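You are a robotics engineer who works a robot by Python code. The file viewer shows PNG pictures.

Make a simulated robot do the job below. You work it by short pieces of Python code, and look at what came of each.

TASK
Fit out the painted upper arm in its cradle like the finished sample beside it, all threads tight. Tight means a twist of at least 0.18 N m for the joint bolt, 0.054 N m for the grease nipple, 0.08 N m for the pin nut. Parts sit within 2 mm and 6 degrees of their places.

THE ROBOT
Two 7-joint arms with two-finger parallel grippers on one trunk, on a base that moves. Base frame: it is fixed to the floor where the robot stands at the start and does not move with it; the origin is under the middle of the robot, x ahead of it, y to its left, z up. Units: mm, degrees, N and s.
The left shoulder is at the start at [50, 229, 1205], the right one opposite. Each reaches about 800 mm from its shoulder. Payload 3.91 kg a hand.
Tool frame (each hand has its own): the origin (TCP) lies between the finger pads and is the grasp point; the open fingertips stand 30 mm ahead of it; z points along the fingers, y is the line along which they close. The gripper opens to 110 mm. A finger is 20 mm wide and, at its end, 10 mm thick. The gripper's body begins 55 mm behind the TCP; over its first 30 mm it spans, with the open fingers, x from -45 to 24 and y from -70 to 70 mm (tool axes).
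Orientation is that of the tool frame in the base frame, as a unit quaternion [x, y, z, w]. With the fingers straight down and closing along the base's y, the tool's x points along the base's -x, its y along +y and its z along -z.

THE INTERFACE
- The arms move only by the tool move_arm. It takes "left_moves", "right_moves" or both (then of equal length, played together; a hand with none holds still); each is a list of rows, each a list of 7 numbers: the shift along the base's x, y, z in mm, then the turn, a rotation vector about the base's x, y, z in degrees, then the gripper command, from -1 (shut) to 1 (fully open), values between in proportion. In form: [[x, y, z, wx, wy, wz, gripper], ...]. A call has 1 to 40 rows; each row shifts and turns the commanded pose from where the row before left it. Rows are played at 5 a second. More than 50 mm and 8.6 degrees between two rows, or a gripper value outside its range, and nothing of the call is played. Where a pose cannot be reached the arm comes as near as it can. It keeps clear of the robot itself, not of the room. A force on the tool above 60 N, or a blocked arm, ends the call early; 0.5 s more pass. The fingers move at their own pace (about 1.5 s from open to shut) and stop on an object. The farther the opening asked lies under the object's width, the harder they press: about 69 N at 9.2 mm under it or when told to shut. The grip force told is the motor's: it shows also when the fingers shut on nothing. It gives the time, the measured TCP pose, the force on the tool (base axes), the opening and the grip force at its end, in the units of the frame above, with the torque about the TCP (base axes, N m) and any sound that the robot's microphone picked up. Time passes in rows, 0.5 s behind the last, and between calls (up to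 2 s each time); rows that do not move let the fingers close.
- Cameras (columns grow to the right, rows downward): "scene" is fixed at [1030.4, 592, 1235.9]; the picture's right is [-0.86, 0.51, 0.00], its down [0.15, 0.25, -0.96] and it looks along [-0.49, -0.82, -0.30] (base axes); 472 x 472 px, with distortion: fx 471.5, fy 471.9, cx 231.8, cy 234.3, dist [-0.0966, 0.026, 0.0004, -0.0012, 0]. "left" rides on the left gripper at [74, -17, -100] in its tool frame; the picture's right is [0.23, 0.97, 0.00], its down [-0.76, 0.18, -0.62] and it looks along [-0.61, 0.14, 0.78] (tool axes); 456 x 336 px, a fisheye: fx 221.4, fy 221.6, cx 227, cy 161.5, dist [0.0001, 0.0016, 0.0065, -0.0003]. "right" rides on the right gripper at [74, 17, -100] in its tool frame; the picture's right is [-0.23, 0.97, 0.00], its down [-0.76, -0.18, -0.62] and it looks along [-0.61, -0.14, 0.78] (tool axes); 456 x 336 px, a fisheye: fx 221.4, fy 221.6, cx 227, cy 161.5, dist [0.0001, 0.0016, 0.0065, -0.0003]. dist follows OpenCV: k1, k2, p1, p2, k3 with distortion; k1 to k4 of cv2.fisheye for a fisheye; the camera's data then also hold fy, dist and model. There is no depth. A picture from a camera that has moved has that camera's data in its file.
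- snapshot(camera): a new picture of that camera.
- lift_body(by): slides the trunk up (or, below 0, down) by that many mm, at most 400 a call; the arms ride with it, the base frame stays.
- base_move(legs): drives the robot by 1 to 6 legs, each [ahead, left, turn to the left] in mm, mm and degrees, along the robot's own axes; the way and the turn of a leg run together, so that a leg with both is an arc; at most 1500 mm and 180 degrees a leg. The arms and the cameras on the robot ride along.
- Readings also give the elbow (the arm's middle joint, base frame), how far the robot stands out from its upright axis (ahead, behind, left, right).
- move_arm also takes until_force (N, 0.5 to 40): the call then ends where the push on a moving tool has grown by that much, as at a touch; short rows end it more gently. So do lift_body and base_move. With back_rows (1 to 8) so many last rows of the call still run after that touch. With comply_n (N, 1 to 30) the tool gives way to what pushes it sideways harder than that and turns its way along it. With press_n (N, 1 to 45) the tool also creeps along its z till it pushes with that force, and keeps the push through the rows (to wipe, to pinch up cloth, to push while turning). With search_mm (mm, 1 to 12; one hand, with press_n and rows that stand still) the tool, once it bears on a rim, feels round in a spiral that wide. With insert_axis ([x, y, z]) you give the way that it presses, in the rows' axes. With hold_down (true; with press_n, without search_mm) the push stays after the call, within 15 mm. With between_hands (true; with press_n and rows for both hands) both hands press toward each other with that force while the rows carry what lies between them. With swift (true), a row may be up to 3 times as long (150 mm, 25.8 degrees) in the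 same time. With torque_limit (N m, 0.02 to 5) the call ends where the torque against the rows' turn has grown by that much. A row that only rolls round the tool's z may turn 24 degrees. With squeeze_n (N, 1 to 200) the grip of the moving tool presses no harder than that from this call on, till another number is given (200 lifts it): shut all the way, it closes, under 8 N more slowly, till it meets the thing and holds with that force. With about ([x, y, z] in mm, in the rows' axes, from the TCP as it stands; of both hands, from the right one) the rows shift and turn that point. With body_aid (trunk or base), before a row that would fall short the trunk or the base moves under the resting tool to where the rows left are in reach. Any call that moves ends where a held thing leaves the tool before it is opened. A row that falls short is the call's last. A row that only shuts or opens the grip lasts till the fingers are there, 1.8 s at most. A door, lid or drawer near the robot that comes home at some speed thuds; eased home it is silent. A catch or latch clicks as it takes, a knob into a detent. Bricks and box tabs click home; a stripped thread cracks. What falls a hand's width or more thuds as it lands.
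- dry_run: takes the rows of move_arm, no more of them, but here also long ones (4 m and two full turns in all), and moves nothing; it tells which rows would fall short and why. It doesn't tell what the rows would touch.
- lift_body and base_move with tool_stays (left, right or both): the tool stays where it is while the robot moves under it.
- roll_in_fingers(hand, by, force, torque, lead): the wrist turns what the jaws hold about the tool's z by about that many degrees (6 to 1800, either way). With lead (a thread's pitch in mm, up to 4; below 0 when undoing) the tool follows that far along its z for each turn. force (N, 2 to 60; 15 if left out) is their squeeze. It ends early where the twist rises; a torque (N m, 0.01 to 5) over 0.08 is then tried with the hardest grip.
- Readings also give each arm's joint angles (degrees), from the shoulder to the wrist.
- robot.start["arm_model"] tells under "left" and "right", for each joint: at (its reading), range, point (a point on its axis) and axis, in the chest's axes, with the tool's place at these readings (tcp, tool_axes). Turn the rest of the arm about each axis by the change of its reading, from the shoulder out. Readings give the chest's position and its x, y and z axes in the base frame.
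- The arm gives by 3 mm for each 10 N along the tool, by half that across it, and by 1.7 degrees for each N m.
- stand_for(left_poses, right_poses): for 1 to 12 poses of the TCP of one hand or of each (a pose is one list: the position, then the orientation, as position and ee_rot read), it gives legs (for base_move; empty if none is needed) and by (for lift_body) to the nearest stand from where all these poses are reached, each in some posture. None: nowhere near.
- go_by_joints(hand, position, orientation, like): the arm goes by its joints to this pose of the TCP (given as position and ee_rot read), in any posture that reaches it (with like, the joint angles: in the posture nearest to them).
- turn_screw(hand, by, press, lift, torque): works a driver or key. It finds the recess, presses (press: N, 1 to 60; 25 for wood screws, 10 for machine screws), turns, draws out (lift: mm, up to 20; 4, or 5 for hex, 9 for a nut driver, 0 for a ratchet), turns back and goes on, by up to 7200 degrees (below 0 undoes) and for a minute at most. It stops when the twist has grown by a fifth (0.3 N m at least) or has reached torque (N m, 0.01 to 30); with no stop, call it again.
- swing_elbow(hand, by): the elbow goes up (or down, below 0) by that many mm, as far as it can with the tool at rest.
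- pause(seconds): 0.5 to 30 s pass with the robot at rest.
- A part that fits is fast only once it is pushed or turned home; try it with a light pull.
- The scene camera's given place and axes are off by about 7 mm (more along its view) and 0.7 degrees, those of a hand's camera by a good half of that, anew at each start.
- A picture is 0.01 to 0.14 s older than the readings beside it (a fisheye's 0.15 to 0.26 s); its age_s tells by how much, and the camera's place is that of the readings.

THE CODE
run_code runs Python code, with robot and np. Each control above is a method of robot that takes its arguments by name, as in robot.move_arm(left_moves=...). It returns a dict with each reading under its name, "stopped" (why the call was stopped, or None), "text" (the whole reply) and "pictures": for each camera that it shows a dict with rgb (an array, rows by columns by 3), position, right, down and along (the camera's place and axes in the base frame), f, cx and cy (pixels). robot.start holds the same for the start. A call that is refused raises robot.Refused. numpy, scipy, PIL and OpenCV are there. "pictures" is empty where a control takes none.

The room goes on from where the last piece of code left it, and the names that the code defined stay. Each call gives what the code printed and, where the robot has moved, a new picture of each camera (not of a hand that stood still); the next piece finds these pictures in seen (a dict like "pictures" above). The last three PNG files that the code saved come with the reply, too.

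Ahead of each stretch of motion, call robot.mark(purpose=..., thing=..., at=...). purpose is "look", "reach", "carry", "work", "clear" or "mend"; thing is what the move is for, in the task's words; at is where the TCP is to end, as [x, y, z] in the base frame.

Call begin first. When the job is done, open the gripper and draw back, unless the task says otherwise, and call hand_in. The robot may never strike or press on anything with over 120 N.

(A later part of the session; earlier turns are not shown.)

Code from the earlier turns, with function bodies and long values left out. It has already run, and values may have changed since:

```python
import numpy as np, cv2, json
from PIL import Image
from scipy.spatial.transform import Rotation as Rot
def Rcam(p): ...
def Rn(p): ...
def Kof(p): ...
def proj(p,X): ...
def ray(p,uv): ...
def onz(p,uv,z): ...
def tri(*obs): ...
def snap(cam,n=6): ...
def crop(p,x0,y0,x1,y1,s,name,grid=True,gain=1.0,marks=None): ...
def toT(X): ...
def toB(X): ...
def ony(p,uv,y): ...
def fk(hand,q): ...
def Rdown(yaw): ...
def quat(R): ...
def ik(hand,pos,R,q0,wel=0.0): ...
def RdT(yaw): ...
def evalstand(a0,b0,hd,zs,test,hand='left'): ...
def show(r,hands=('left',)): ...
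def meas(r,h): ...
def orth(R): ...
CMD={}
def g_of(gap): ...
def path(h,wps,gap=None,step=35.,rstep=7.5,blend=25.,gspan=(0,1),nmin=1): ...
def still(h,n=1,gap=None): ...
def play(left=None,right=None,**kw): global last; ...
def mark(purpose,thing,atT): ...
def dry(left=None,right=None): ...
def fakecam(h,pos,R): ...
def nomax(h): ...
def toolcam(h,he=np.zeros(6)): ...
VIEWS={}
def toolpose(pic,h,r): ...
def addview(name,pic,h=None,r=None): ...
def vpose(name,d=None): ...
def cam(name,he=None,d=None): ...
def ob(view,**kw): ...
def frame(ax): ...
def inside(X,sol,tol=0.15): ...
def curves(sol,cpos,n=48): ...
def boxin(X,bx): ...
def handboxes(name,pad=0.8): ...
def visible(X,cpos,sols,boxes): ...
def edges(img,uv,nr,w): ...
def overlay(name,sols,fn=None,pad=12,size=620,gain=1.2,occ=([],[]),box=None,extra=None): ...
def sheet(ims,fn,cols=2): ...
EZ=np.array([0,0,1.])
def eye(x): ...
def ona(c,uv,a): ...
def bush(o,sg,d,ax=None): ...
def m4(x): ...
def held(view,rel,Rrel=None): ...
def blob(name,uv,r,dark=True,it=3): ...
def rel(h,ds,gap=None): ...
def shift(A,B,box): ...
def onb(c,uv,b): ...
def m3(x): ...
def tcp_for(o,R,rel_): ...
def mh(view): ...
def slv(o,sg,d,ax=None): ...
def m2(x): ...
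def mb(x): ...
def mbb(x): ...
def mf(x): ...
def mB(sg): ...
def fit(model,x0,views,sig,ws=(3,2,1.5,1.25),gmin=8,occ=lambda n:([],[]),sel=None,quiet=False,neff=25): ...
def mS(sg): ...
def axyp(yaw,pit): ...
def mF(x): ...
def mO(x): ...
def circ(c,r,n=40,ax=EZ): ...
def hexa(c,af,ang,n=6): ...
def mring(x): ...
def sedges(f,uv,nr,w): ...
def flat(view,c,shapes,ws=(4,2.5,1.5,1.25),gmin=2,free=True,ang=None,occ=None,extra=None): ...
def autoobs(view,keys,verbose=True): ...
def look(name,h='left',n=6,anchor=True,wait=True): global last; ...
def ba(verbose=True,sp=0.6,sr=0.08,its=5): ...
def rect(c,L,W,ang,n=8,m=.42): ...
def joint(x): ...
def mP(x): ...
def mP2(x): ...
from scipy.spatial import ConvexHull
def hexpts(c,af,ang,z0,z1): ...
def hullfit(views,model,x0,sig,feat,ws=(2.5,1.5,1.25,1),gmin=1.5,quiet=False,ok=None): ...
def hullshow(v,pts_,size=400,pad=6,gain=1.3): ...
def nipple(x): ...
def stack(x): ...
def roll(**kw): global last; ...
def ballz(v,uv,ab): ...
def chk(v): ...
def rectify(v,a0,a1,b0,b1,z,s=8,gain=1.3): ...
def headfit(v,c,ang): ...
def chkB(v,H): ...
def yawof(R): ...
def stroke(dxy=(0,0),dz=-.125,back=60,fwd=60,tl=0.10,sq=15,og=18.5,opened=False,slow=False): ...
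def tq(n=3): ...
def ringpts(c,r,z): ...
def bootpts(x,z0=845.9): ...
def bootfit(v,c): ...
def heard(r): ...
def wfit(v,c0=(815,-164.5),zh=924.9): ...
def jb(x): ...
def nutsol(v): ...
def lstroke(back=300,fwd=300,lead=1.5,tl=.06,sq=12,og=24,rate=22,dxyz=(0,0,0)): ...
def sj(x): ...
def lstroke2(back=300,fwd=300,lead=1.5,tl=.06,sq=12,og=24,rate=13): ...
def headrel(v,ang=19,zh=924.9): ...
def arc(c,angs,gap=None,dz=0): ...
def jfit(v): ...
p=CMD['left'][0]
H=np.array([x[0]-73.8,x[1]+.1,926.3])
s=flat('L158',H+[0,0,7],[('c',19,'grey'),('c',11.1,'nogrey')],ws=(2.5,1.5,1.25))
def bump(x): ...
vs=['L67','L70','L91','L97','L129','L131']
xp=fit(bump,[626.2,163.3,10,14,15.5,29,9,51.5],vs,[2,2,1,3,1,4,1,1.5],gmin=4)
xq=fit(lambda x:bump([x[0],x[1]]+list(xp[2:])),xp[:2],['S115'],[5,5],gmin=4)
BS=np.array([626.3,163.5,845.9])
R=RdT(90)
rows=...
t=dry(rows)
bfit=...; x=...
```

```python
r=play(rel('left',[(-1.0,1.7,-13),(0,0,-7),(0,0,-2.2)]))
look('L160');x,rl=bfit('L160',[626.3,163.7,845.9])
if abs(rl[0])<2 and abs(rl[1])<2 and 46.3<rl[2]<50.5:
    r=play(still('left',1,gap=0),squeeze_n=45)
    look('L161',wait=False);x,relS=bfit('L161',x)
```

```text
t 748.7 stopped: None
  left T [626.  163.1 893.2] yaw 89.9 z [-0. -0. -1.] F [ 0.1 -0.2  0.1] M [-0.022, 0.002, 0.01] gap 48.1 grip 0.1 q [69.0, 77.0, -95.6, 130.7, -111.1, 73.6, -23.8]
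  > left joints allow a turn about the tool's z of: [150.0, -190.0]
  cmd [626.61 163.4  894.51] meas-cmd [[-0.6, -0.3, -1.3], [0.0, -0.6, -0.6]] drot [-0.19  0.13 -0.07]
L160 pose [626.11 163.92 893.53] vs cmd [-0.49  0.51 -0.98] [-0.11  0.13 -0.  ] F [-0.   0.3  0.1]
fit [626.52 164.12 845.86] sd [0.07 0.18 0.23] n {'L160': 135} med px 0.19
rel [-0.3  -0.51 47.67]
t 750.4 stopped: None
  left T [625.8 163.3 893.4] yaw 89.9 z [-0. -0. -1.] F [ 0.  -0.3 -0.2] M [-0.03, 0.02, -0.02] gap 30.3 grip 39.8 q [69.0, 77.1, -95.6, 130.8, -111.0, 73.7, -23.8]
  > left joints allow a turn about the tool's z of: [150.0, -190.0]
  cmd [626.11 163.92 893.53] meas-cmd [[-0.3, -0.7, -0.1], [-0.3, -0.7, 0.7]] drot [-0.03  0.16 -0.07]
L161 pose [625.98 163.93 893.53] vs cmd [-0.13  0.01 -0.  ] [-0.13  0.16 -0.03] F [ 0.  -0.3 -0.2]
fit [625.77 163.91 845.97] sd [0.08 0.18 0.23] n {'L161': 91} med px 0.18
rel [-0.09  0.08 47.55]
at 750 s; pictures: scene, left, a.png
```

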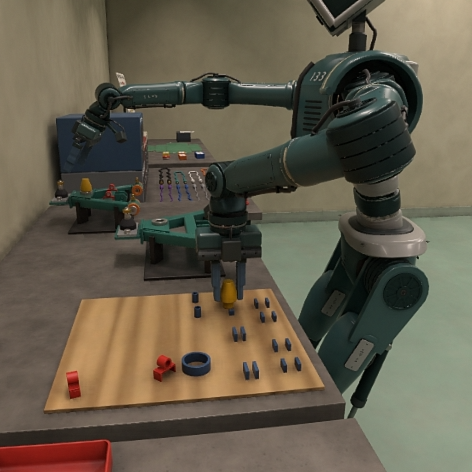

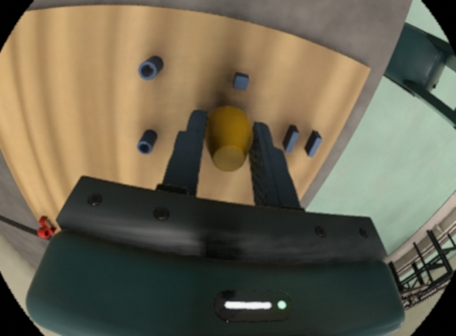

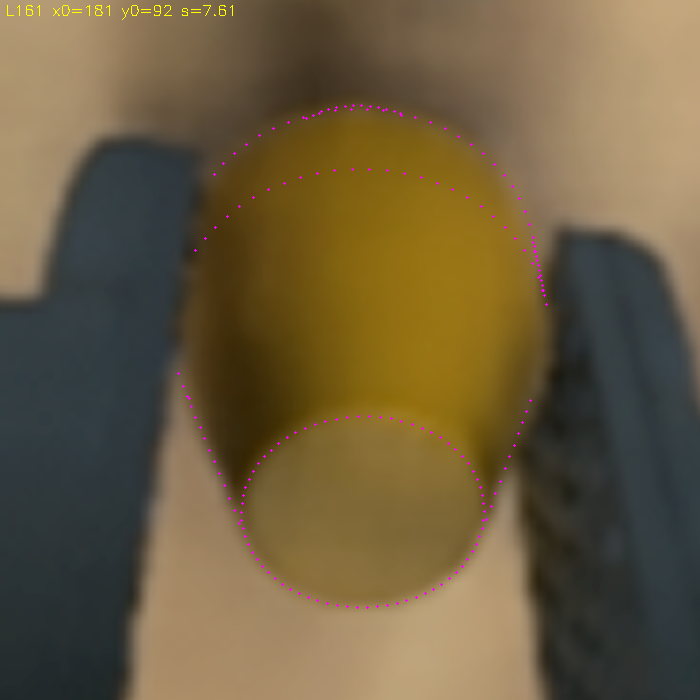

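```python
R=RdT(90);BH=np.array([744.9,-128.0,926.3])
tp=tcp_for(BH+[0,0,7-16],R,relS);print(tp)
p=CMD['left'][0]
rows=path('left',[(p+[0,0,32],None),((680,45,1003),R),((tp[0]-3,tp[1]+8,1003),R),((tp[0],tp[1],tp[2]+23),R)],step=33,blend=16)
t=dry(rows)
if 'every row' in t:
    mark('carry','bump stop through the ring into its hole',tp)
    play(rows)
    look('L162')
    xs,rl=bfit('L162',held('L162',relS))
    def stopsol(v): return (held(v,relS),-vpose(v)[1][:,2],[(0,10),(16,10),(16,16.6),(28,16.6),(52,9.5)],[])
    def bchk(v):
        x=jfit(v);H=np.array([x[0]-73.8,x[1]+.1,926.3])
        s=flat(v,H+[0,0,7],[('c',19,'grey')],ws=(2.5,1.5,1.25),occ=[stopsol(v)],free=False);tip=held(v,relS)
        print('hole',H.round(2),'ring',s['X'].round(2) if s else None,s and s['frac'],'tip',tip.round(2))
        overlay(v,(s['mod'] if s else [])+[circ(tip,9.3)],'a.png',size=700,pad=25,gain=1.4);return H,tip
    H,tip=bchk('L162')
```

```text
[ 744.98 -128.09  964.85]
13 rows; every row is in reach
t 753.5 stopped: None
  left T [ 745.5 -126.3  986.3] yaw 89.9 z [-0. -0. -1.] F [0.9 0.7 0.1] M [-0.009, -0.004, 0.02] gap 30.3 grip 40.0 q [84.7, 17.9, -88.7, 88.3, -94.9, 89.4, -10.4]
  > left joints allow a turn about the tool's z of: [160.0, -180.0]
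  cmd [ 744.98 -128.09  987.85] meas-cmd [[0.5, 1.8, -1.6], [1.1, 0.4, -1.4]] drot [-0.03  0.16 -0.07]
L162 pose [ 745.97 -126.4   986.36] vs cmd [ 0.99  1.7  -1.5 ] [-0.13  0.11 -0.02] F [-0.1 -0.  -0.1]
fit [ 745.81 -126.75  938.9 ] sd [0.08 0.17 0.23] n {'L162': 91} med px 0.30
rel [ 0.24  0.07 47.45]
fit [ 818.86 -126.69  918.15   89.81] sd [0.13 0.16 0.26 0.35] n {'L162': 268} med px 0.29
hole [ 745.06 -126.59  926.3 ] ring [ 745.21 -126.93  933.3 ] 0.525 tip [ 745.8  -126.42  938.8 ]
at 754 s; pictures: scene, left, a.png
```

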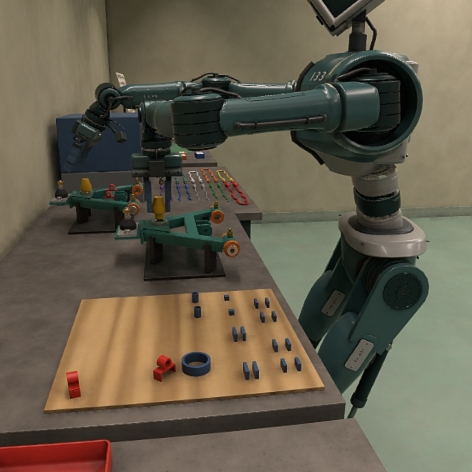

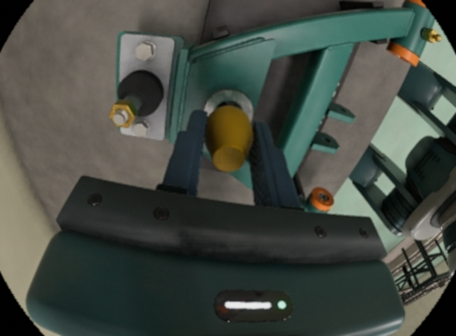

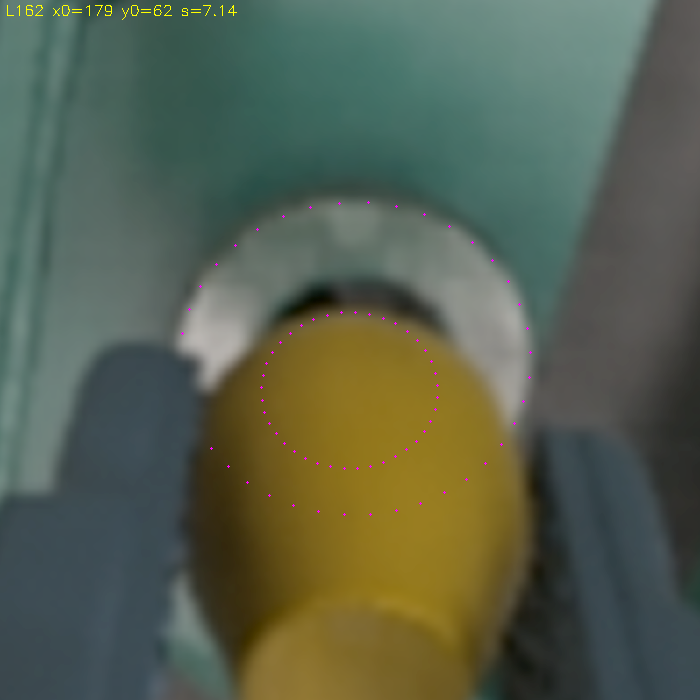

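```python
r=play(rel('left',[(-.5,-.1,-3)]+[(0,0,-2.5)]*8),until_force=5)
print(heard(r))
look('L163');H,tip=bchk('L163')
```

```text
t 756.4 stopped: stopped in row 9 (left hand): the force on the tool changed by as much as was asked; the commanded pose now lies on the row's line, as far along as the tool got
  left T [ 744.6 -126.5  966.1] yaw 89.9 z [-0. -0. -1.] F [ 1.3  1.8 -1.1] M [-0.009, -0.004, -0.03] gap 30.5 grip 39.4 q [82.9, 17.8, -90.0, 88.1, -96.6, 87.6, -10.2]
  > left joints allow a turn about the tool's z of: [160.0, -180.0]
  > heard: snap
  > stopped in row 9 (left hand): the force on the tool changed by as much as was asked; the commanded pose now lies on the row's line, as far along as the tool got
  cmd [ 745.47 -126.5   963.36] meas-cmd [[-0.9, -0.0, 2.7], [-0.8, -0.9, 2.5]] drot [-0.03  0.16 -0.07]
  re-anchored [ 744.63 -126.99  965.99]
['heard: snap']
L163 pose [ 744.74 -126.91  966.14] vs cmd [0.1  0.08 0.16] [-0.05  0.1   0.02] F [ 0.7  2.9 -2.5]
fit [ 819.26 -126.97  918.1    89.81] sd [0.13 0.16 0.23 0.35] n {'L163': 282} med px 0.22
hole [ 745.46 -126.87  926.3 ] ring None None tip [ 744.57 -126.86  918.59]
at 757 s; pictures: scene, left, a.png
```

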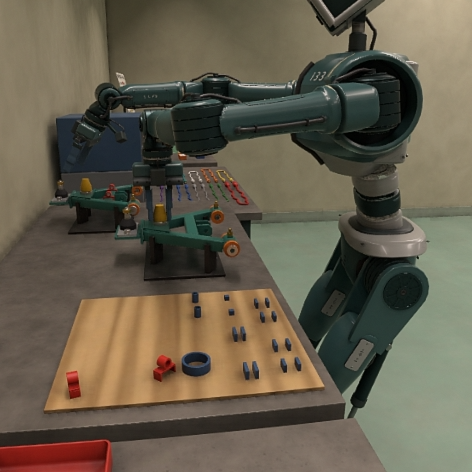

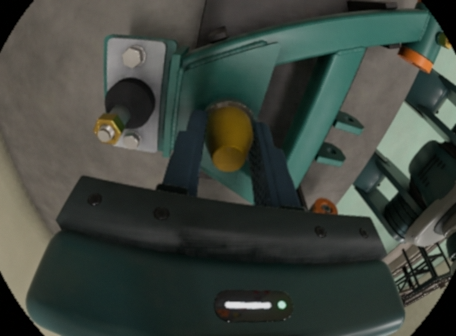

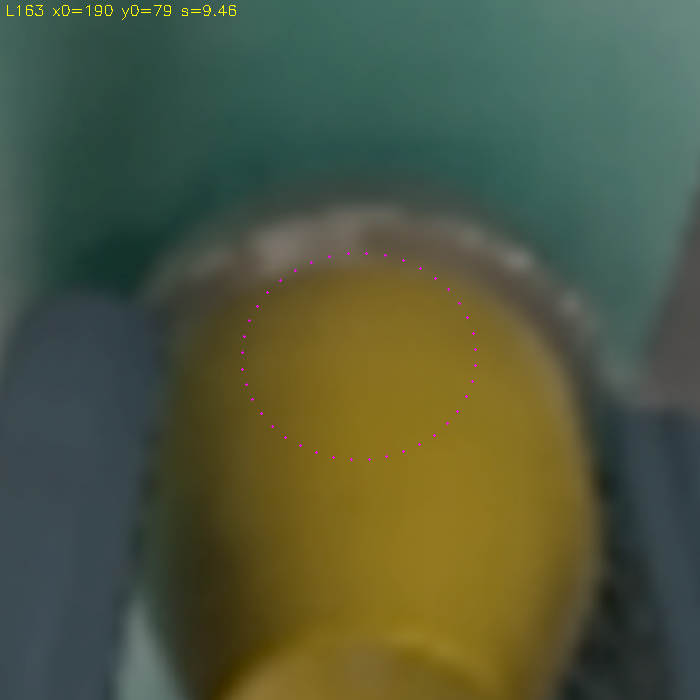

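```python
p=CMD['left'][0]
mark('clear','bump stop',p+[0,0,20])
r=play(still('left',1,gap=42)+rel('left',[(0,0,6),(0,0,14)],gap=42));print(heard(r))
look('L164')
x=jfit('L164');H=np.array([x[0]-73.8,x[1]+.1,926.3])
def bs_ring(x): return [(np.array(x[:3]),EZ,bump(xp)[0][2][2:],[]),(np.array([x[3],x[4],926.3]),EZ,[(0,19),(7,19)],[])]
y=fit(bs_ring,[H[0],H[1],917.8,H[0],H[1]],['L164'],[2,2,2,2,2],gmin=4);print('stop-hole',y[:3]-H,'ring-hole',y[3:]-H[:2])
ys=fit(bs_ring,[963.4,-487.1,917.8,963.4,-487.1],['R45','R2'],[2,2,2,2,2],gmin=4)
sheet([overlay('L164',bs_ring(y),size=600,pad=8,gain=1.4),overlay('R45',bs_ring(ys),size=600,pad=8,gain=1.4)],'a.png')
```

```text
t 758.2 stopped: None
  left T [ 744.1 -126.   985.9] yaw 90.0 z [ 0.  0. -1.] F [-0.7  0.1  0.3] M [0.011, -0.028, 0.0] gap 42.1 grip 0.1 q [84.7, 18.1, -88.7, 89.0, -94.9, 89.6, -9.8]
  > left joints allow a turn about the tool's z of: [160.0, -180.0]
  cmd [ 744.74 -126.91  986.14] meas-cmd [[-0.7, 0.9, -0.2], [-1.3, 0.1, 0.6]] drot [-0.   -0.    0.03]
[]
L164 pose [ 743.64 -126.17  986.31] vs cmd [-1.1   0.74  0.16] [-0.01  0.08  0.04] F [-0.6 -0.2  0.4]
fit [ 818.71 -127.46  917.97   89.78] sd [0.14 0.16 0.26 0.39] n {'L164': 283} med px 0.33
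fit [ 744.1  -126.66  916.86  744.22 -127.6 ] sd [0.11 0.37 0.59 0.12 0.23] n {'L164': 180} med px 0.21
stop-hole [-0.82  0.69 -9.44] ring-hole [-0.7  -0.25]
fit [ 963.   -487.01  918.59  963.47 -487.15] sd [0.21 0.13 0.21 0.18 0.14] n {'R45': 194, 'R2': 202} med px 0.28
at 759 s; pictures: scene, left, a.png
```

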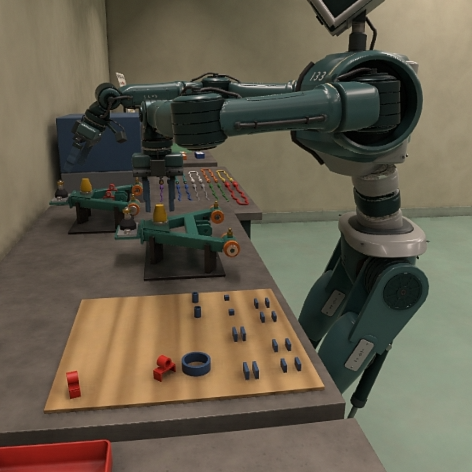

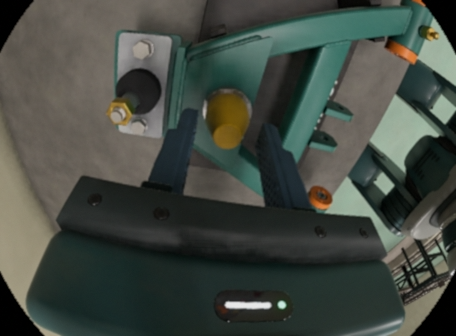

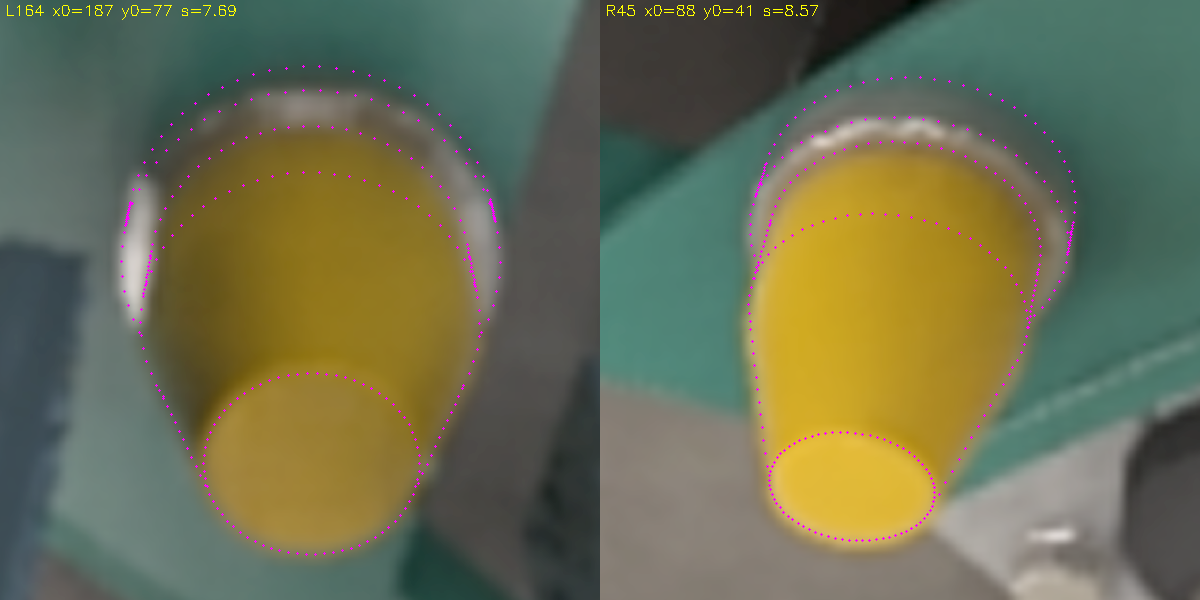

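```python
def cropat(v,X,hw,size=400,gain=1.2):
    u=proj(cam(v),X)[0];return overlay(v,[circ((0,0,-5000),1,4)],box=(int(u[0]-hw),int(u[1]-hw),2*hw),size=size,gain=gain)
c2=[867,380,862];c1=[741,360,862]
sheet([cropat(v,c2,36) for v in ['L53','L61','L63','L75','L79']]+[cropat('S115',c2,22)],'a.png',3)
sheet([cropat(v,c1,32) for v in ['L12','L75','L80','L82','L116']]+[cropat('S115',c1,22)],'b.png',3)
sR=[892.4,-536.8,928];sL=[892.8,-437.3,928]
sheet([cropat('R2',sR,28),cropat('R2',sL,28),cropat('R45',sR,28),cropat('R45',sL,28),cropat('L135',sL,22),cropat('S115',sL,14)],'c.png',3)
```

```text
at 759 s; pictures: a.png, b.png, c.png
```

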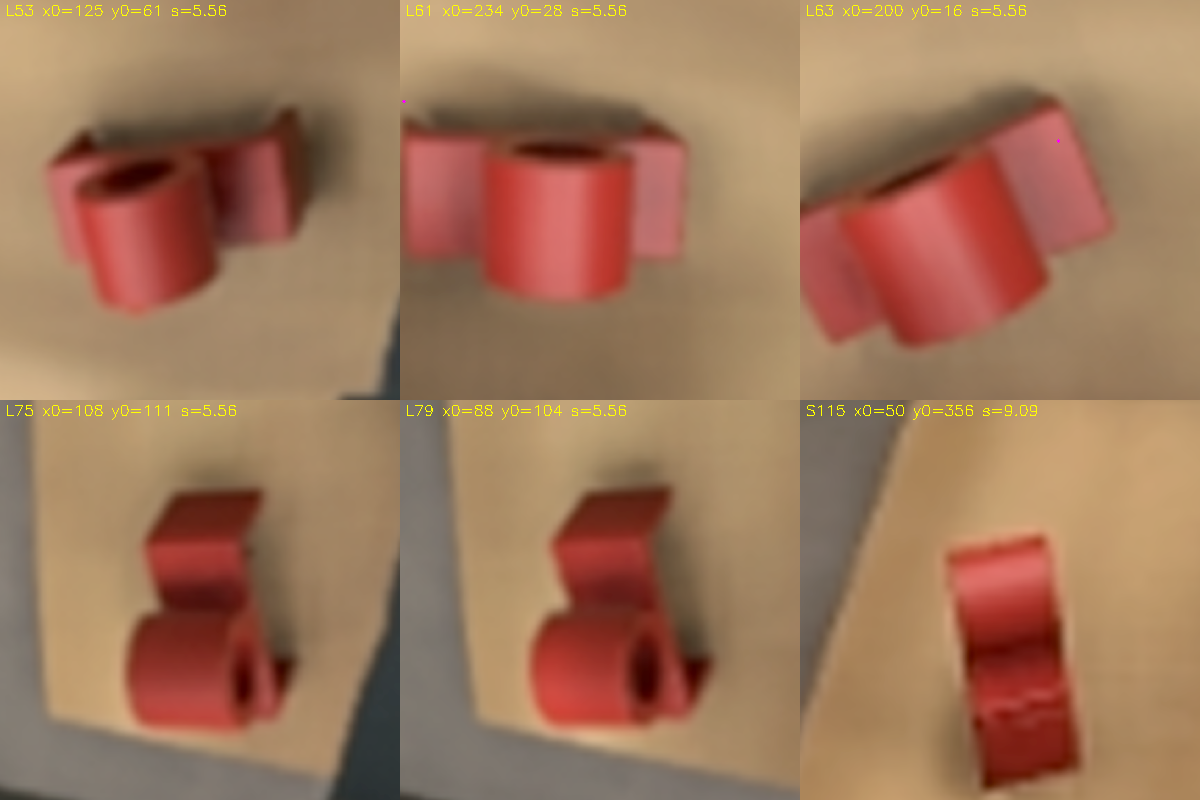

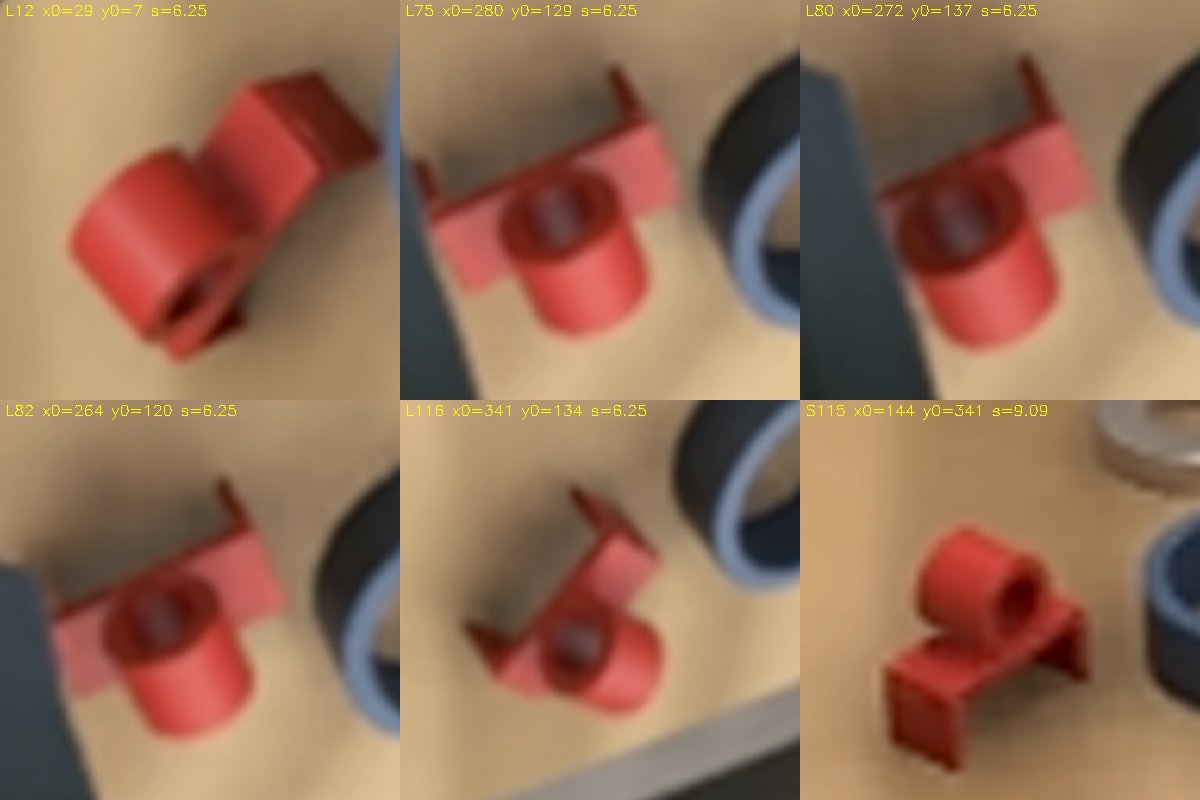

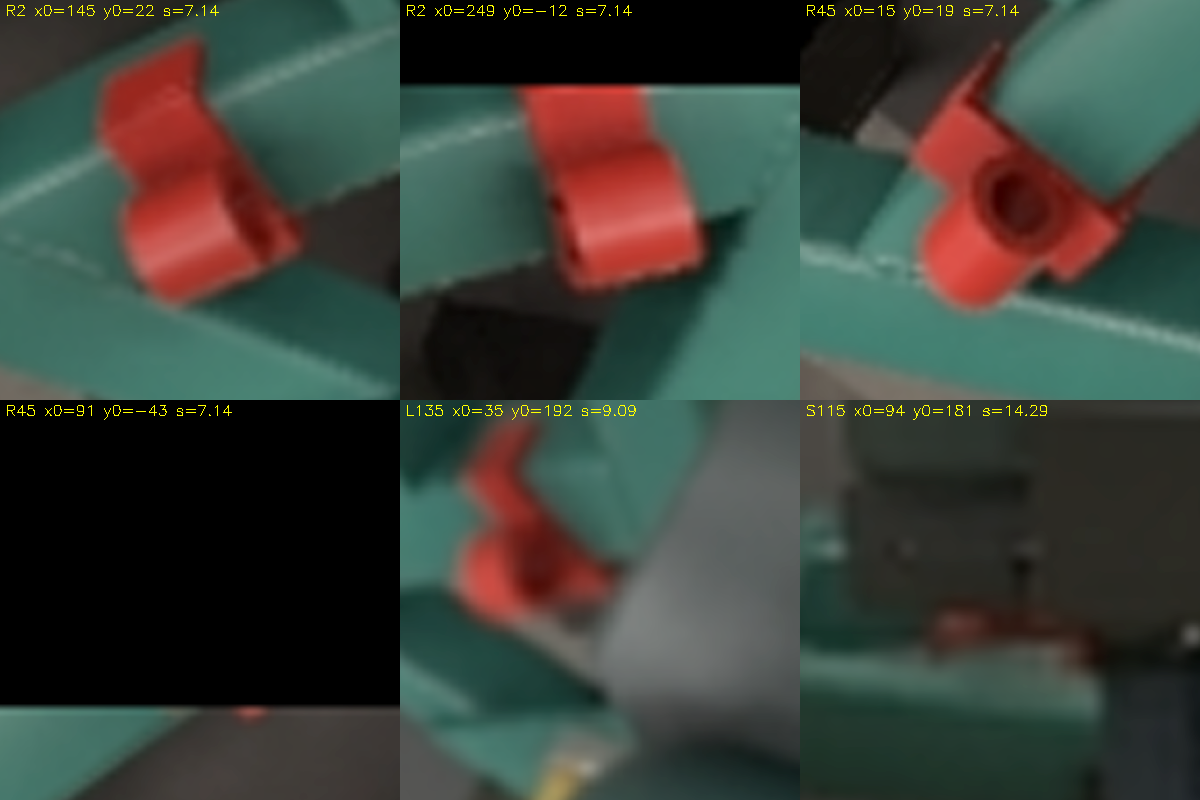

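```python
def clipparts(pose,D,Rm=None):
    """pose: a,b,z(leg bottom),ang(ring axis heading); D: L,W,H,t,Rr,hc"""
    L,W,Hh,t,Rr,hc=D
    if Rm is None: Rm=Rot.from_euler('z',pose[3],degrees=True).as_matrix()   # local x: ring axis, y: straddle
    def box(y0,y1,z0,z1): return np.array([[x,y,z] for x in(-W/2,W/2) for y in(y0,y1) for z in(z0,z1)])
    a=np.linspace(0,2*np.pi,32,endpoint=False)
    cyl=np.vstack([np.c_[np.full(32,x),Rr*np.cos(a),hc+Rr*np.sin(a)] for x in(-W/2,W/2)])
    return [q@Rm.T+np.array(pose[:3]) for q in(box(-L/2,L/2,Hh-t,Hh),box(-L/2,-L/2+t,0,Hh),box(L/2-t,L/2,0,Hh),cyl)]
def redF(v):
    im=cam(v)['rgb'].astype(float);return 150*(im[...,0]-im[...,1])/(im[...,0]+im[...,1]+25)
def usdf(Es,Q): return np.min([(Q@E[:,:2].T+E[:,2]).max(1) for E in Es],0)
def hulls(C,parts):
    o=[]
    for q in parts:
        uv=proj(C,q);h=ConvexHull(uv);o.append((uv[h.vertices],h.equations))
    return o
def outline(C,parts,step=.8):
    Hs=hulls(C,parts);Es=[e for _,e in Hs];Q=[];N=[]
    for V_,_ in Hs:
        acc=0
        for p,q in zip(V_,np.roll(V_,-1,0)):
            L=np.linalg.norm(q-p);t=(q-p)/max(L,1e-9)
            for s in np.arange(acc,L,step): Q.append(p+t*s);N.append([t[1],-t[0]])
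            acc=(acc-L)%step
    Q=np.array(Q);N=np.array(N);m=usdf(Es,Q+N*.6)>.45
    return Q[m],N[m]
def unionfit(items,x0,sig,ws=(4,3,2,1.5,1.25,1),quiet=False,zocc=None):
    """items: list of (view, model(x)->parts)"""
    x0=np.array(x0,float);x=x0.copy();sig=np.array(sig,float);Cs={v:cam(v) for v,_ in items};F={v:redF(v) for v,_ in items}
    for w in ws:
        T=[]
        for v,mod in items:
            parts=mod(x);Q,N=outline(Cs[v],parts);Hh,Ww=F[v].shape
            ok=(Q[:,0]>3)&(Q[:,1]>3)&(Q[:,0]<Ww-4)&(Q[:,1]<Hh-4)
            c=np.vstack(parts).mean(0);dist=np.linalg.norm(c-Cs[v]['position']);X=Cs[v]['position']+ray(Cs[v],Q)*dist
            ok&=visible(X,Cs[v]['position'],[],handboxes(v,1.2))
            Q,N=Q[ok],N[ok];d,g=sedges(F[v],Q,N,w);m=g>max(3,.3*np.median(g));T.append(Q[m]+N[m]*d[m,None])
        def data(x): return np.concatenate([usdf([e for _,e in hulls(Cs[v],mod(x))],t) for (v,mod),t in zip(items,T)])
        for it in range(3):
            e=data(x);J=np.array([(data(x+np.eye(len(x))[k]*sig[k]*3e-2)-e)/3e-2 for k in range(len(x))]).T
            ww=1/.7/np.sqrt(1+(e/(.35*w))**2);A=np.vstack([J*ww[:,None],np.eye(len(x))]);x=x+np.linalg.lstsq(A,np.r_[-e*ww,-(x-x0)/sig],rcond=None)[0]*sig
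    if not quiet: print('fit',x.round(2),'sd',(np.sqrt(np.diag(np.linalg.inv(A.T@A)))*sig).round(2),'n',[len(t) for t in T],'med %.2f'%np.median(np.abs(data(x))))
    return x
def ushow(v,parts,size=400,pad=7,gain=1.2):
    Q,_=outline(cam(v),parts,.7);m=(Q.min(0)+Q.max(0))/2;hw=int((Q.max(0)-Q.min(0)).max()/2+pad);x0,y0=int(m[0]-hw),int(m[1]-hw)
    im=overlay(v,[circ((0,0,-5000),1,4)],box=(x0,y0,2*hw),size=size,gain=gain);s=size/(2*hw)
    for u in Q: cv2.circle(im,tuple(np.round((u-[x0,y0]+.5)*s-.5).astype(int).tolist()),1,(0,255,255),-1)
    return im
# rough poses from corners
print('clip2',onz(cam('L61'),[(234+5/5.56,28+135/5.56),(234+285/5.56,28+145/5.56),(234+282/5.56,28+258/5.56),(234+10/5.56,28+258/5.56)],861).round(1))
print('clip1',onz(cam('L75'),[(280+33/6.25,129+222/6.25),(280+250/6.25,129+122/6.25),(280+280/6.25,129+200/6.25),(280+68/6.25,129+295/6.25)],861).round(1))
```

```text
clip2 [[868.8 402.4 861. ]
 [875.8 372.9 861. ]
 [863.1 369.1 861. ]
 [855.3 398.6 861. ]]
clip1 [[760.4 369.5 861. ]
 [739.9 348.1 861. ]
 [729.5 357.7 861. ]
 [750.6 379.6 861. ]]
at 759 s; pictures: none, as the robot has not moved
```

```python
v2=['L53','L61','L63','L75','L79'];v1=['L12','L75','L82','L116','L81']
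items=[(v,lambda x:clipparts([x[0],x[1],846.1,x[2]],x[6:])) for v in v2]
x0=[865.8,385.7,14,745,363.7,136.5,31,14,15,2,7.5,22.5]
xa=unionfit(items,x0,[3,3,8,1e-3,1e-3,1e-3,2,2,2,.5,1,2]);DC=xa[6:]
xb1=unionfit([(v,lambda x:clipparts([x[0],x[1],846.0,x[2]],DC)) for v in v1],[745,363.7,136.5],[3,3,8])
sheet([ushow(v,clipparts([xa[0],xa[1],846.1,xa[2]],DC),size=300) for v in v2]+[ushow(v,clipparts([xb1[0],xb1[1],846,xb1[2]],DC),size=300) for v in v1],'a.png',5)
```

```text
fit [865.43 385.77  14.82 745.   363.7  136.5   30.95  13.05  13.91   1.82   7.24  22.74] sd [0.03 0.03 0.19 0.   0.   0.   0.07 0.07 0.11 0.13 0.07 0.13] n [164, 180, 244, 76, 132] med 0.21
fit [744.94 363.94 135.41] sd [0.05 0.05 0.31] n [71, 156, 130, 115, 152] med 0.26
at 759 s; pictures: a.png
```

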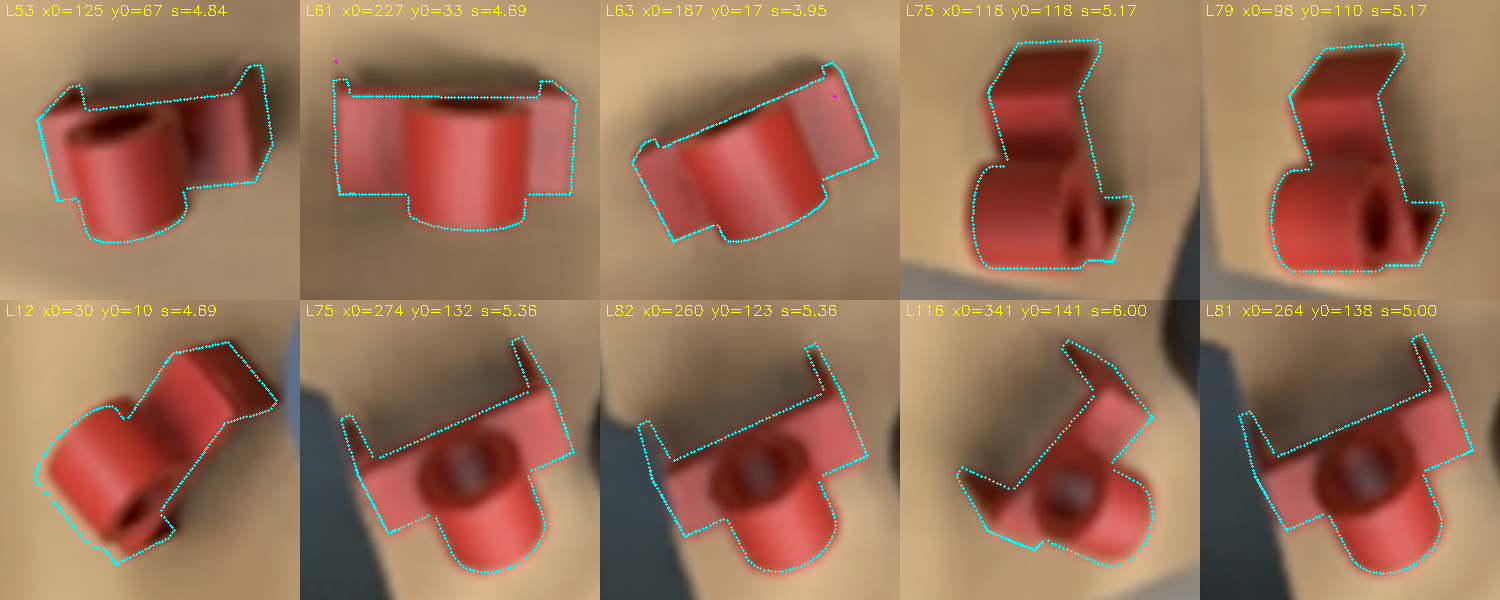

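```python
for v in VIEWS:
    if v[0]=='S': continue
    try:
        us=[proj(cam(v),c)[0] for c in (sR,sL)]
        ok=[(5<u[0]<450 and 5<u[1]<205 and np.hypot(u[0]-227,u[1]-161.5)<235 and redF(v)[int(u[1])-2:int(u[1])+3,int(u[0])-2:int(u[0])+3].max()>45) for u in us]
        if any(ok): print(v,ok,[u.round(0).tolist() for u in us],round(np.linalg.norm(cam(v)['position']-np.array(sL))))
    except Exception as e: pass
mk=lambda x:clipparts(x,DC)
xR=unionfit([('R2',mk),('R45',mk)],[892.4,-536.8,911,90],[3,3,3,3])
for v in ['R2','R45','R135']: print(v,end=' ');unionfit([(v,mk)],xR,[3,3,.01,3])
xL=unionfit([('R2',mk)],[892.8,-437.5,xR[2],90],[3,3,.01,3])
for v in ['R2','R45','R135']: print(v,end=' ');fit(bs_ring,[963.4,-487.1,918.6,963.4,-487.1],[v],[2,2,.01,2,2],gmin=4)
sheet([ushow('R2',mk(xR)),ushow('R45',mk(xR)),ushow('R2',mk(xL))],'a.png',3)
```

```text
R0 [np.True_, np.True_] [[57.0, 190.0], [79.0, 194.0]] 799
R1 [np.True_, np.True_] [[233.0, 191.0], [268.0, 181.0]] 589
L1 [np.True_, np.False_] [[65.0, 160.0], [98.0, 162.0]] 519
R2 [np.True_, np.True_] [[173.0, 51.0], [278.0, 16.0]] 206
R44 [np.True_, np.False_] [[44.0, 47.0], [120.0, -15.0]] 189
R45 [np.True_, np.False_] [[44.0, 47.0], [120.0, -15.0]] 188
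R135 [np.True_, np.False_] [[43.0, 47.0], [119.0, -16.0]] 188
L136 [np.False_, np.True_] [[463.0, 181.0], [449.0, 163.0]] 375
fit [ 892.15 -536.97  911.85   87.71] sd [0.15 0.23 0.26 0.68] n [78, 87] med 0.34
R2 fit [ 892.15 -536.68  911.85   89.31] sd [0.17 0.18 0.01 0.72] n [101] med 0.37
R45 fit [ 892.47 -537.    911.85   84.24] sd [0.14 0.18 0.01 0.92] n [97] med 0.27
R135 fit [ 894.22 -537.31  911.85   84.81] sd [0.13 0.21 0.01 1.12] n [108] med 0.37
fit [ 893.01 -435.79  911.85   89.38] sd [0.17 0.14 0.01 0.87] n [56] med 0.12
R2 fit [ 962.14 -486.89  918.6   962.96 -487.07] sd [0.26 0.12 0.01 0.32 0.17] n {'R2': 198} med px 0.22
R45 fit [ 963.53 -487.3   918.6   963.7  -487.37] sd [0.2  0.21 0.01 0.21 0.24] n {'R45': 195} med px 0.29
R135 fit [ 964.72 -487.63  918.6   964.83 -487.54] sd [0.2  0.22 0.01 0.21 0.24] n {'R135': 182} med px 0.29
at 759 s; pictures: a.png
```

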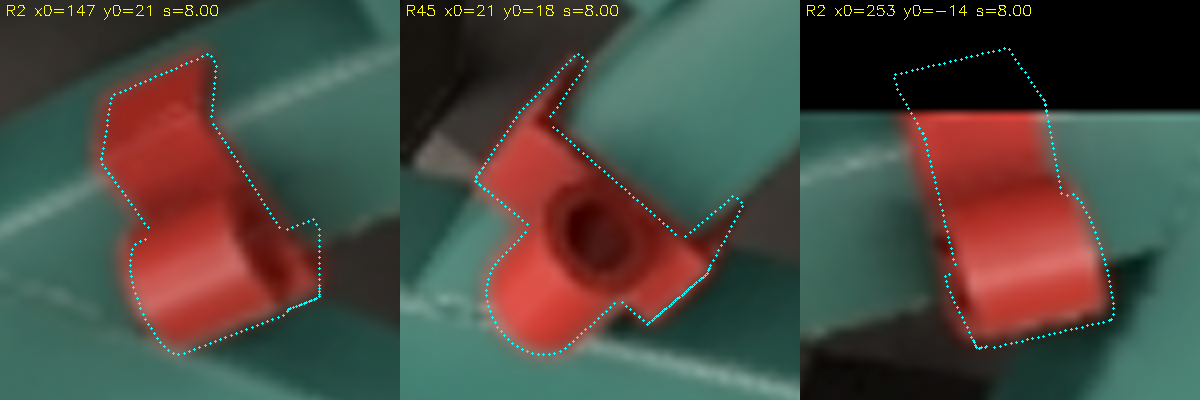

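```python
def mk2(x,near_only=True):
    P=clipparts([x[0],x[1],x[2],90],[x[3],x[4],DC[2],DC[3]+.4,x[5],DC[5]])
    # local y -> -a at heading 90; drop the far leg, which the member hides
    return [P[0],P[2],P[3]]
xR2=unionfit([('R2',mk2)],[892.2,-536.8,911.8,32,14.5,7.7],[3,3,.5,1,1.5,.7],ws=(2.5,2,1.5,1.25,1))
xR3=unionfit([('R45',mk2)],[892.5,-537,911.8,32,14.5,7.7],[3,3,.5,1,1.5,.7],ws=(2.5,2,1.5,1.25,1))
xL2=unionfit([('R2',mk2)],[892.2,-437.2,xR2[2],32,14.5,7.7],[3,3,.01,1,1.5,.7],ws=(2.5,2,1.5,1.25,1))
xx=unionfit([('R2',mk2),('R45',mk2)],[892.2,-536.8,911.8,32,14.5,7.7],[3,3,2,1,1.5,.7],ws=(2.5,2,1.5,1.25,1))
sheet([ushow('R2',mk2(xR2)),ushow('R45',mk2(xR3)),ushow('R2',mk2(xL2))],'a.png',3)
sheet([rectify('R2',850,930,-565,-410,923,s=5.5)[:850,:440],rectify('L45',631,711,-206,-51,923,s=5.5)[:850,:440],rectify('L164',631,711,-206,-51,923,s=5.5)[:850,:440]],'b.png',3)
```

```text
fit [ 891.54 -536.72  911.75   31.82   14.3     8.1 ] sd [0.37 0.23 0.49 0.39 0.19 0.19] n [133] med 0.16
fit [ 892.23 -536.67  911.8    33.31   13.97    7.27] sd [0.16 0.52 0.49 0.3  0.32 0.19] n [122] med 0.16
fit [ 892.4  -436.69  911.75   32.06   14.64    7.75] sd [0.34 0.11 0.01 0.83 0.21 0.28] n [82] med 0.13
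fit [ 892.09 -536.7   911.75   32.93   14.09    7.33] sd [0.13 0.15 0.22 0.23 0.16 0.15] n [117, 128] med 0.18
at 759 s; pictures: a.png, b.png
```

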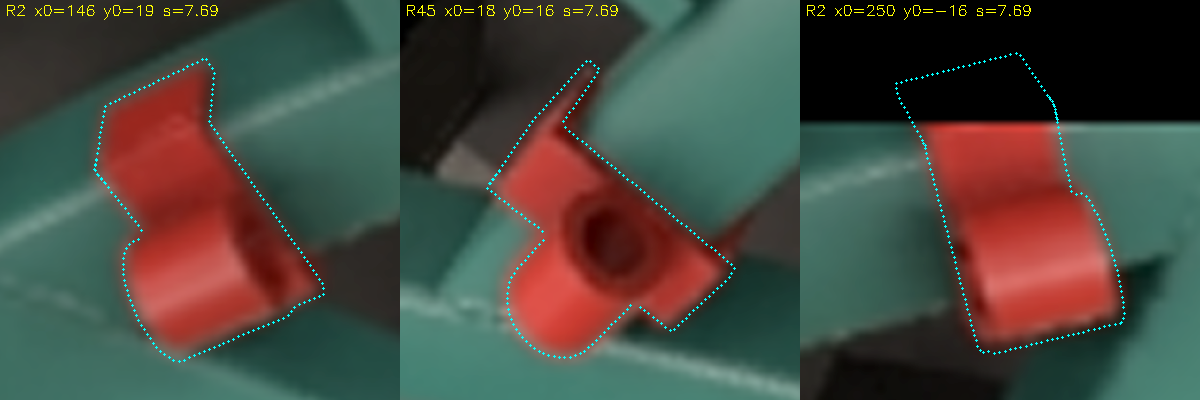

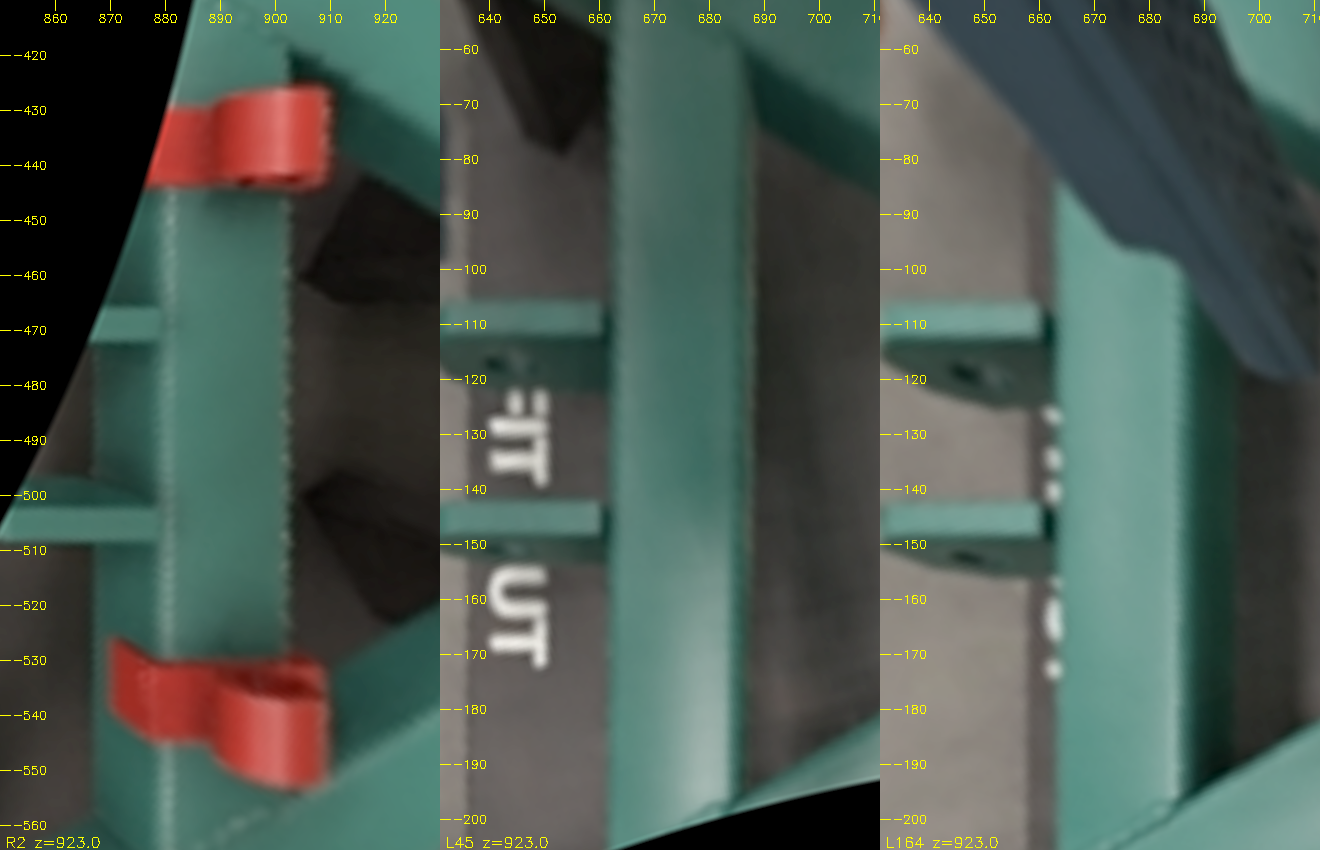

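```python
DC=np.array([31.6,13.6,14.0,2.1,7.4,22.7])
C1=np.array([744.9,363.9,846.0]);R=RdT(45.4);p=CMD['left'][0]
rows=path('left',[(p+[0,0,26],None),((744,-60,1008),RdT(84)),((745,340,945),R),((C1[0],C1[1],930),R),((C1[0],C1[1],910),R)],gap=28,gspan=(.3,.7),blend=12)
t=dry(rows)
if 'every row' in t:
    mark('reach','first clip',C1+[0,0,43.3])
    play(rows,squeeze_n=45)
    look('L165')
    def cfit(v,x0,sz=.01):
        x=unionfit([(v,lambda x:clipparts(x,DC))],x0,[3,3,sz,4],ws=(3,2,1.5,1.25,1));P_,R_=vpose(v);rl=R_.T@(x[:3]-P_)
        print('rel',rl.round(2),'heading vs closing axis %.1f'%((x[3]-yawof(R_)-90+90)%180-90));Image.fromarray(ushow(v,clipparts(x,DC),size=600,pad=14)).save('a.png');return x,rl
    xc,rl=cfit('L165',list(C1)+[135.4])
```

```text
17 rows; every row is in reach
t 762.6 stopped: None
  left T [746.  363.2 909.8] yaw 45.9 z [-0.01 -0.   -1.  ] F [ 0.3  0.5 -0.1] M [0.019, 0.008, 0.01] gap 27.7 grip 0.0 q [70.5, 83.1, -88.0, 90.8, -92.4, 72.9, -116.8]
  > left joints allow a turn about the tool's z of: [50.0, -280.0]
  cmd [744.9 363.9 910. ] meas-cmd [[1.1, -0.7, -0.2], [0.4, -0.7, -0.5]] drot [-0.19  0.29  0.45]
L165 pose [746.15 363.45 909.8 ] vs cmd [ 1.25 -0.45 -0.2 ] [-0.21  0.26  0.42] F [ 1.   0.1 -0.4]
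fit [744.   362.46 846.   136.24] sd [0.09 0.1  0.01 0.37] n [136] med 0.16
rel [ 1.84  0.81 63.81] heading vs closing axis 0.4
at 763 s; pictures: scene, left, a.png
```

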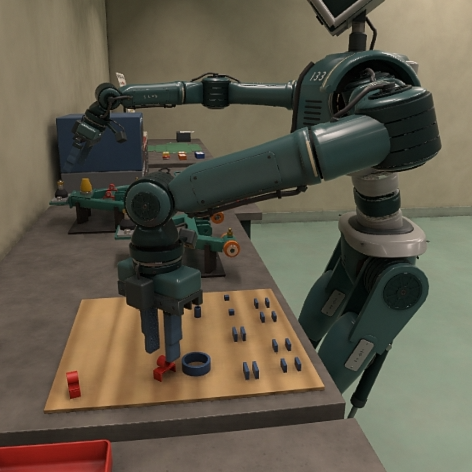

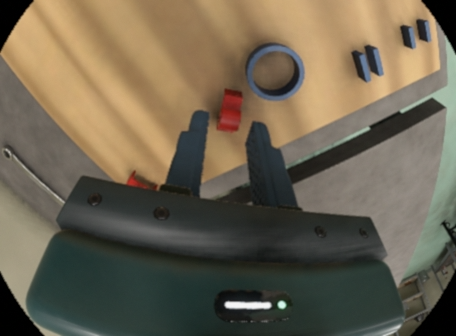

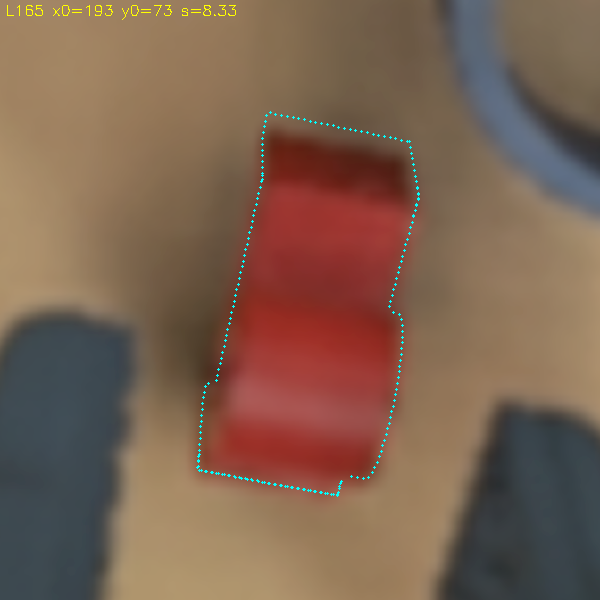

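```python
crop(VIEWS['L165']['pic'],205,80,255,140,14,'b.png',gain=1.2)
vsets=[(v,[865.4,385.8,846.1,14.8]) for v in ['L53','L61','L63','L75','L79']]+[(v,[744.9,363.9,846.0,135.8]) for v in ['L75','L82','L116','L165']]
def mkv(i,ps): return lambda x:clipparts([ps[0]+x[6+2*i],ps[1]+x[7+2*i],ps[2],ps[3]],x[:6])
items=[(v,mkv(i,ps)) for i,(v,ps) in enumerate(vsets)]
xx=unionfit(items,list(DC)+[0]*(2*len(items)),[2,2,2,.5,1,2]+[.7]*(2*len(items)),ws=(3,2.5,2,1.5,1.25))
sheet([ushow(v,m(xx),size=330) for v,m in items],'a.png',5)
```

```text
fit [31.22 13.3  12.42  2.21  7.4  20.83 -0.33  0.33 -0.49 -0.37 -0.36  0.02  1.28  1.93  0.7   1.59 -0.86  1.1  -1.22  1.42 -0.87  0.95 -0.03 -0.27] sd [0.07 0.06 0.14 0.08 0.05 0.14 0.09 0.07 0.06 0.06 0.05 0.04 0.08 0.12 0.09 0.12 0.12 0.12 0.11 0.12 0.14 0.19 0.08 0.1 ] n [185, 208, 252, 171, 176, 177, 162, 169, 169] med 0.22
at 763 s; pictures: b.png, a.png
```

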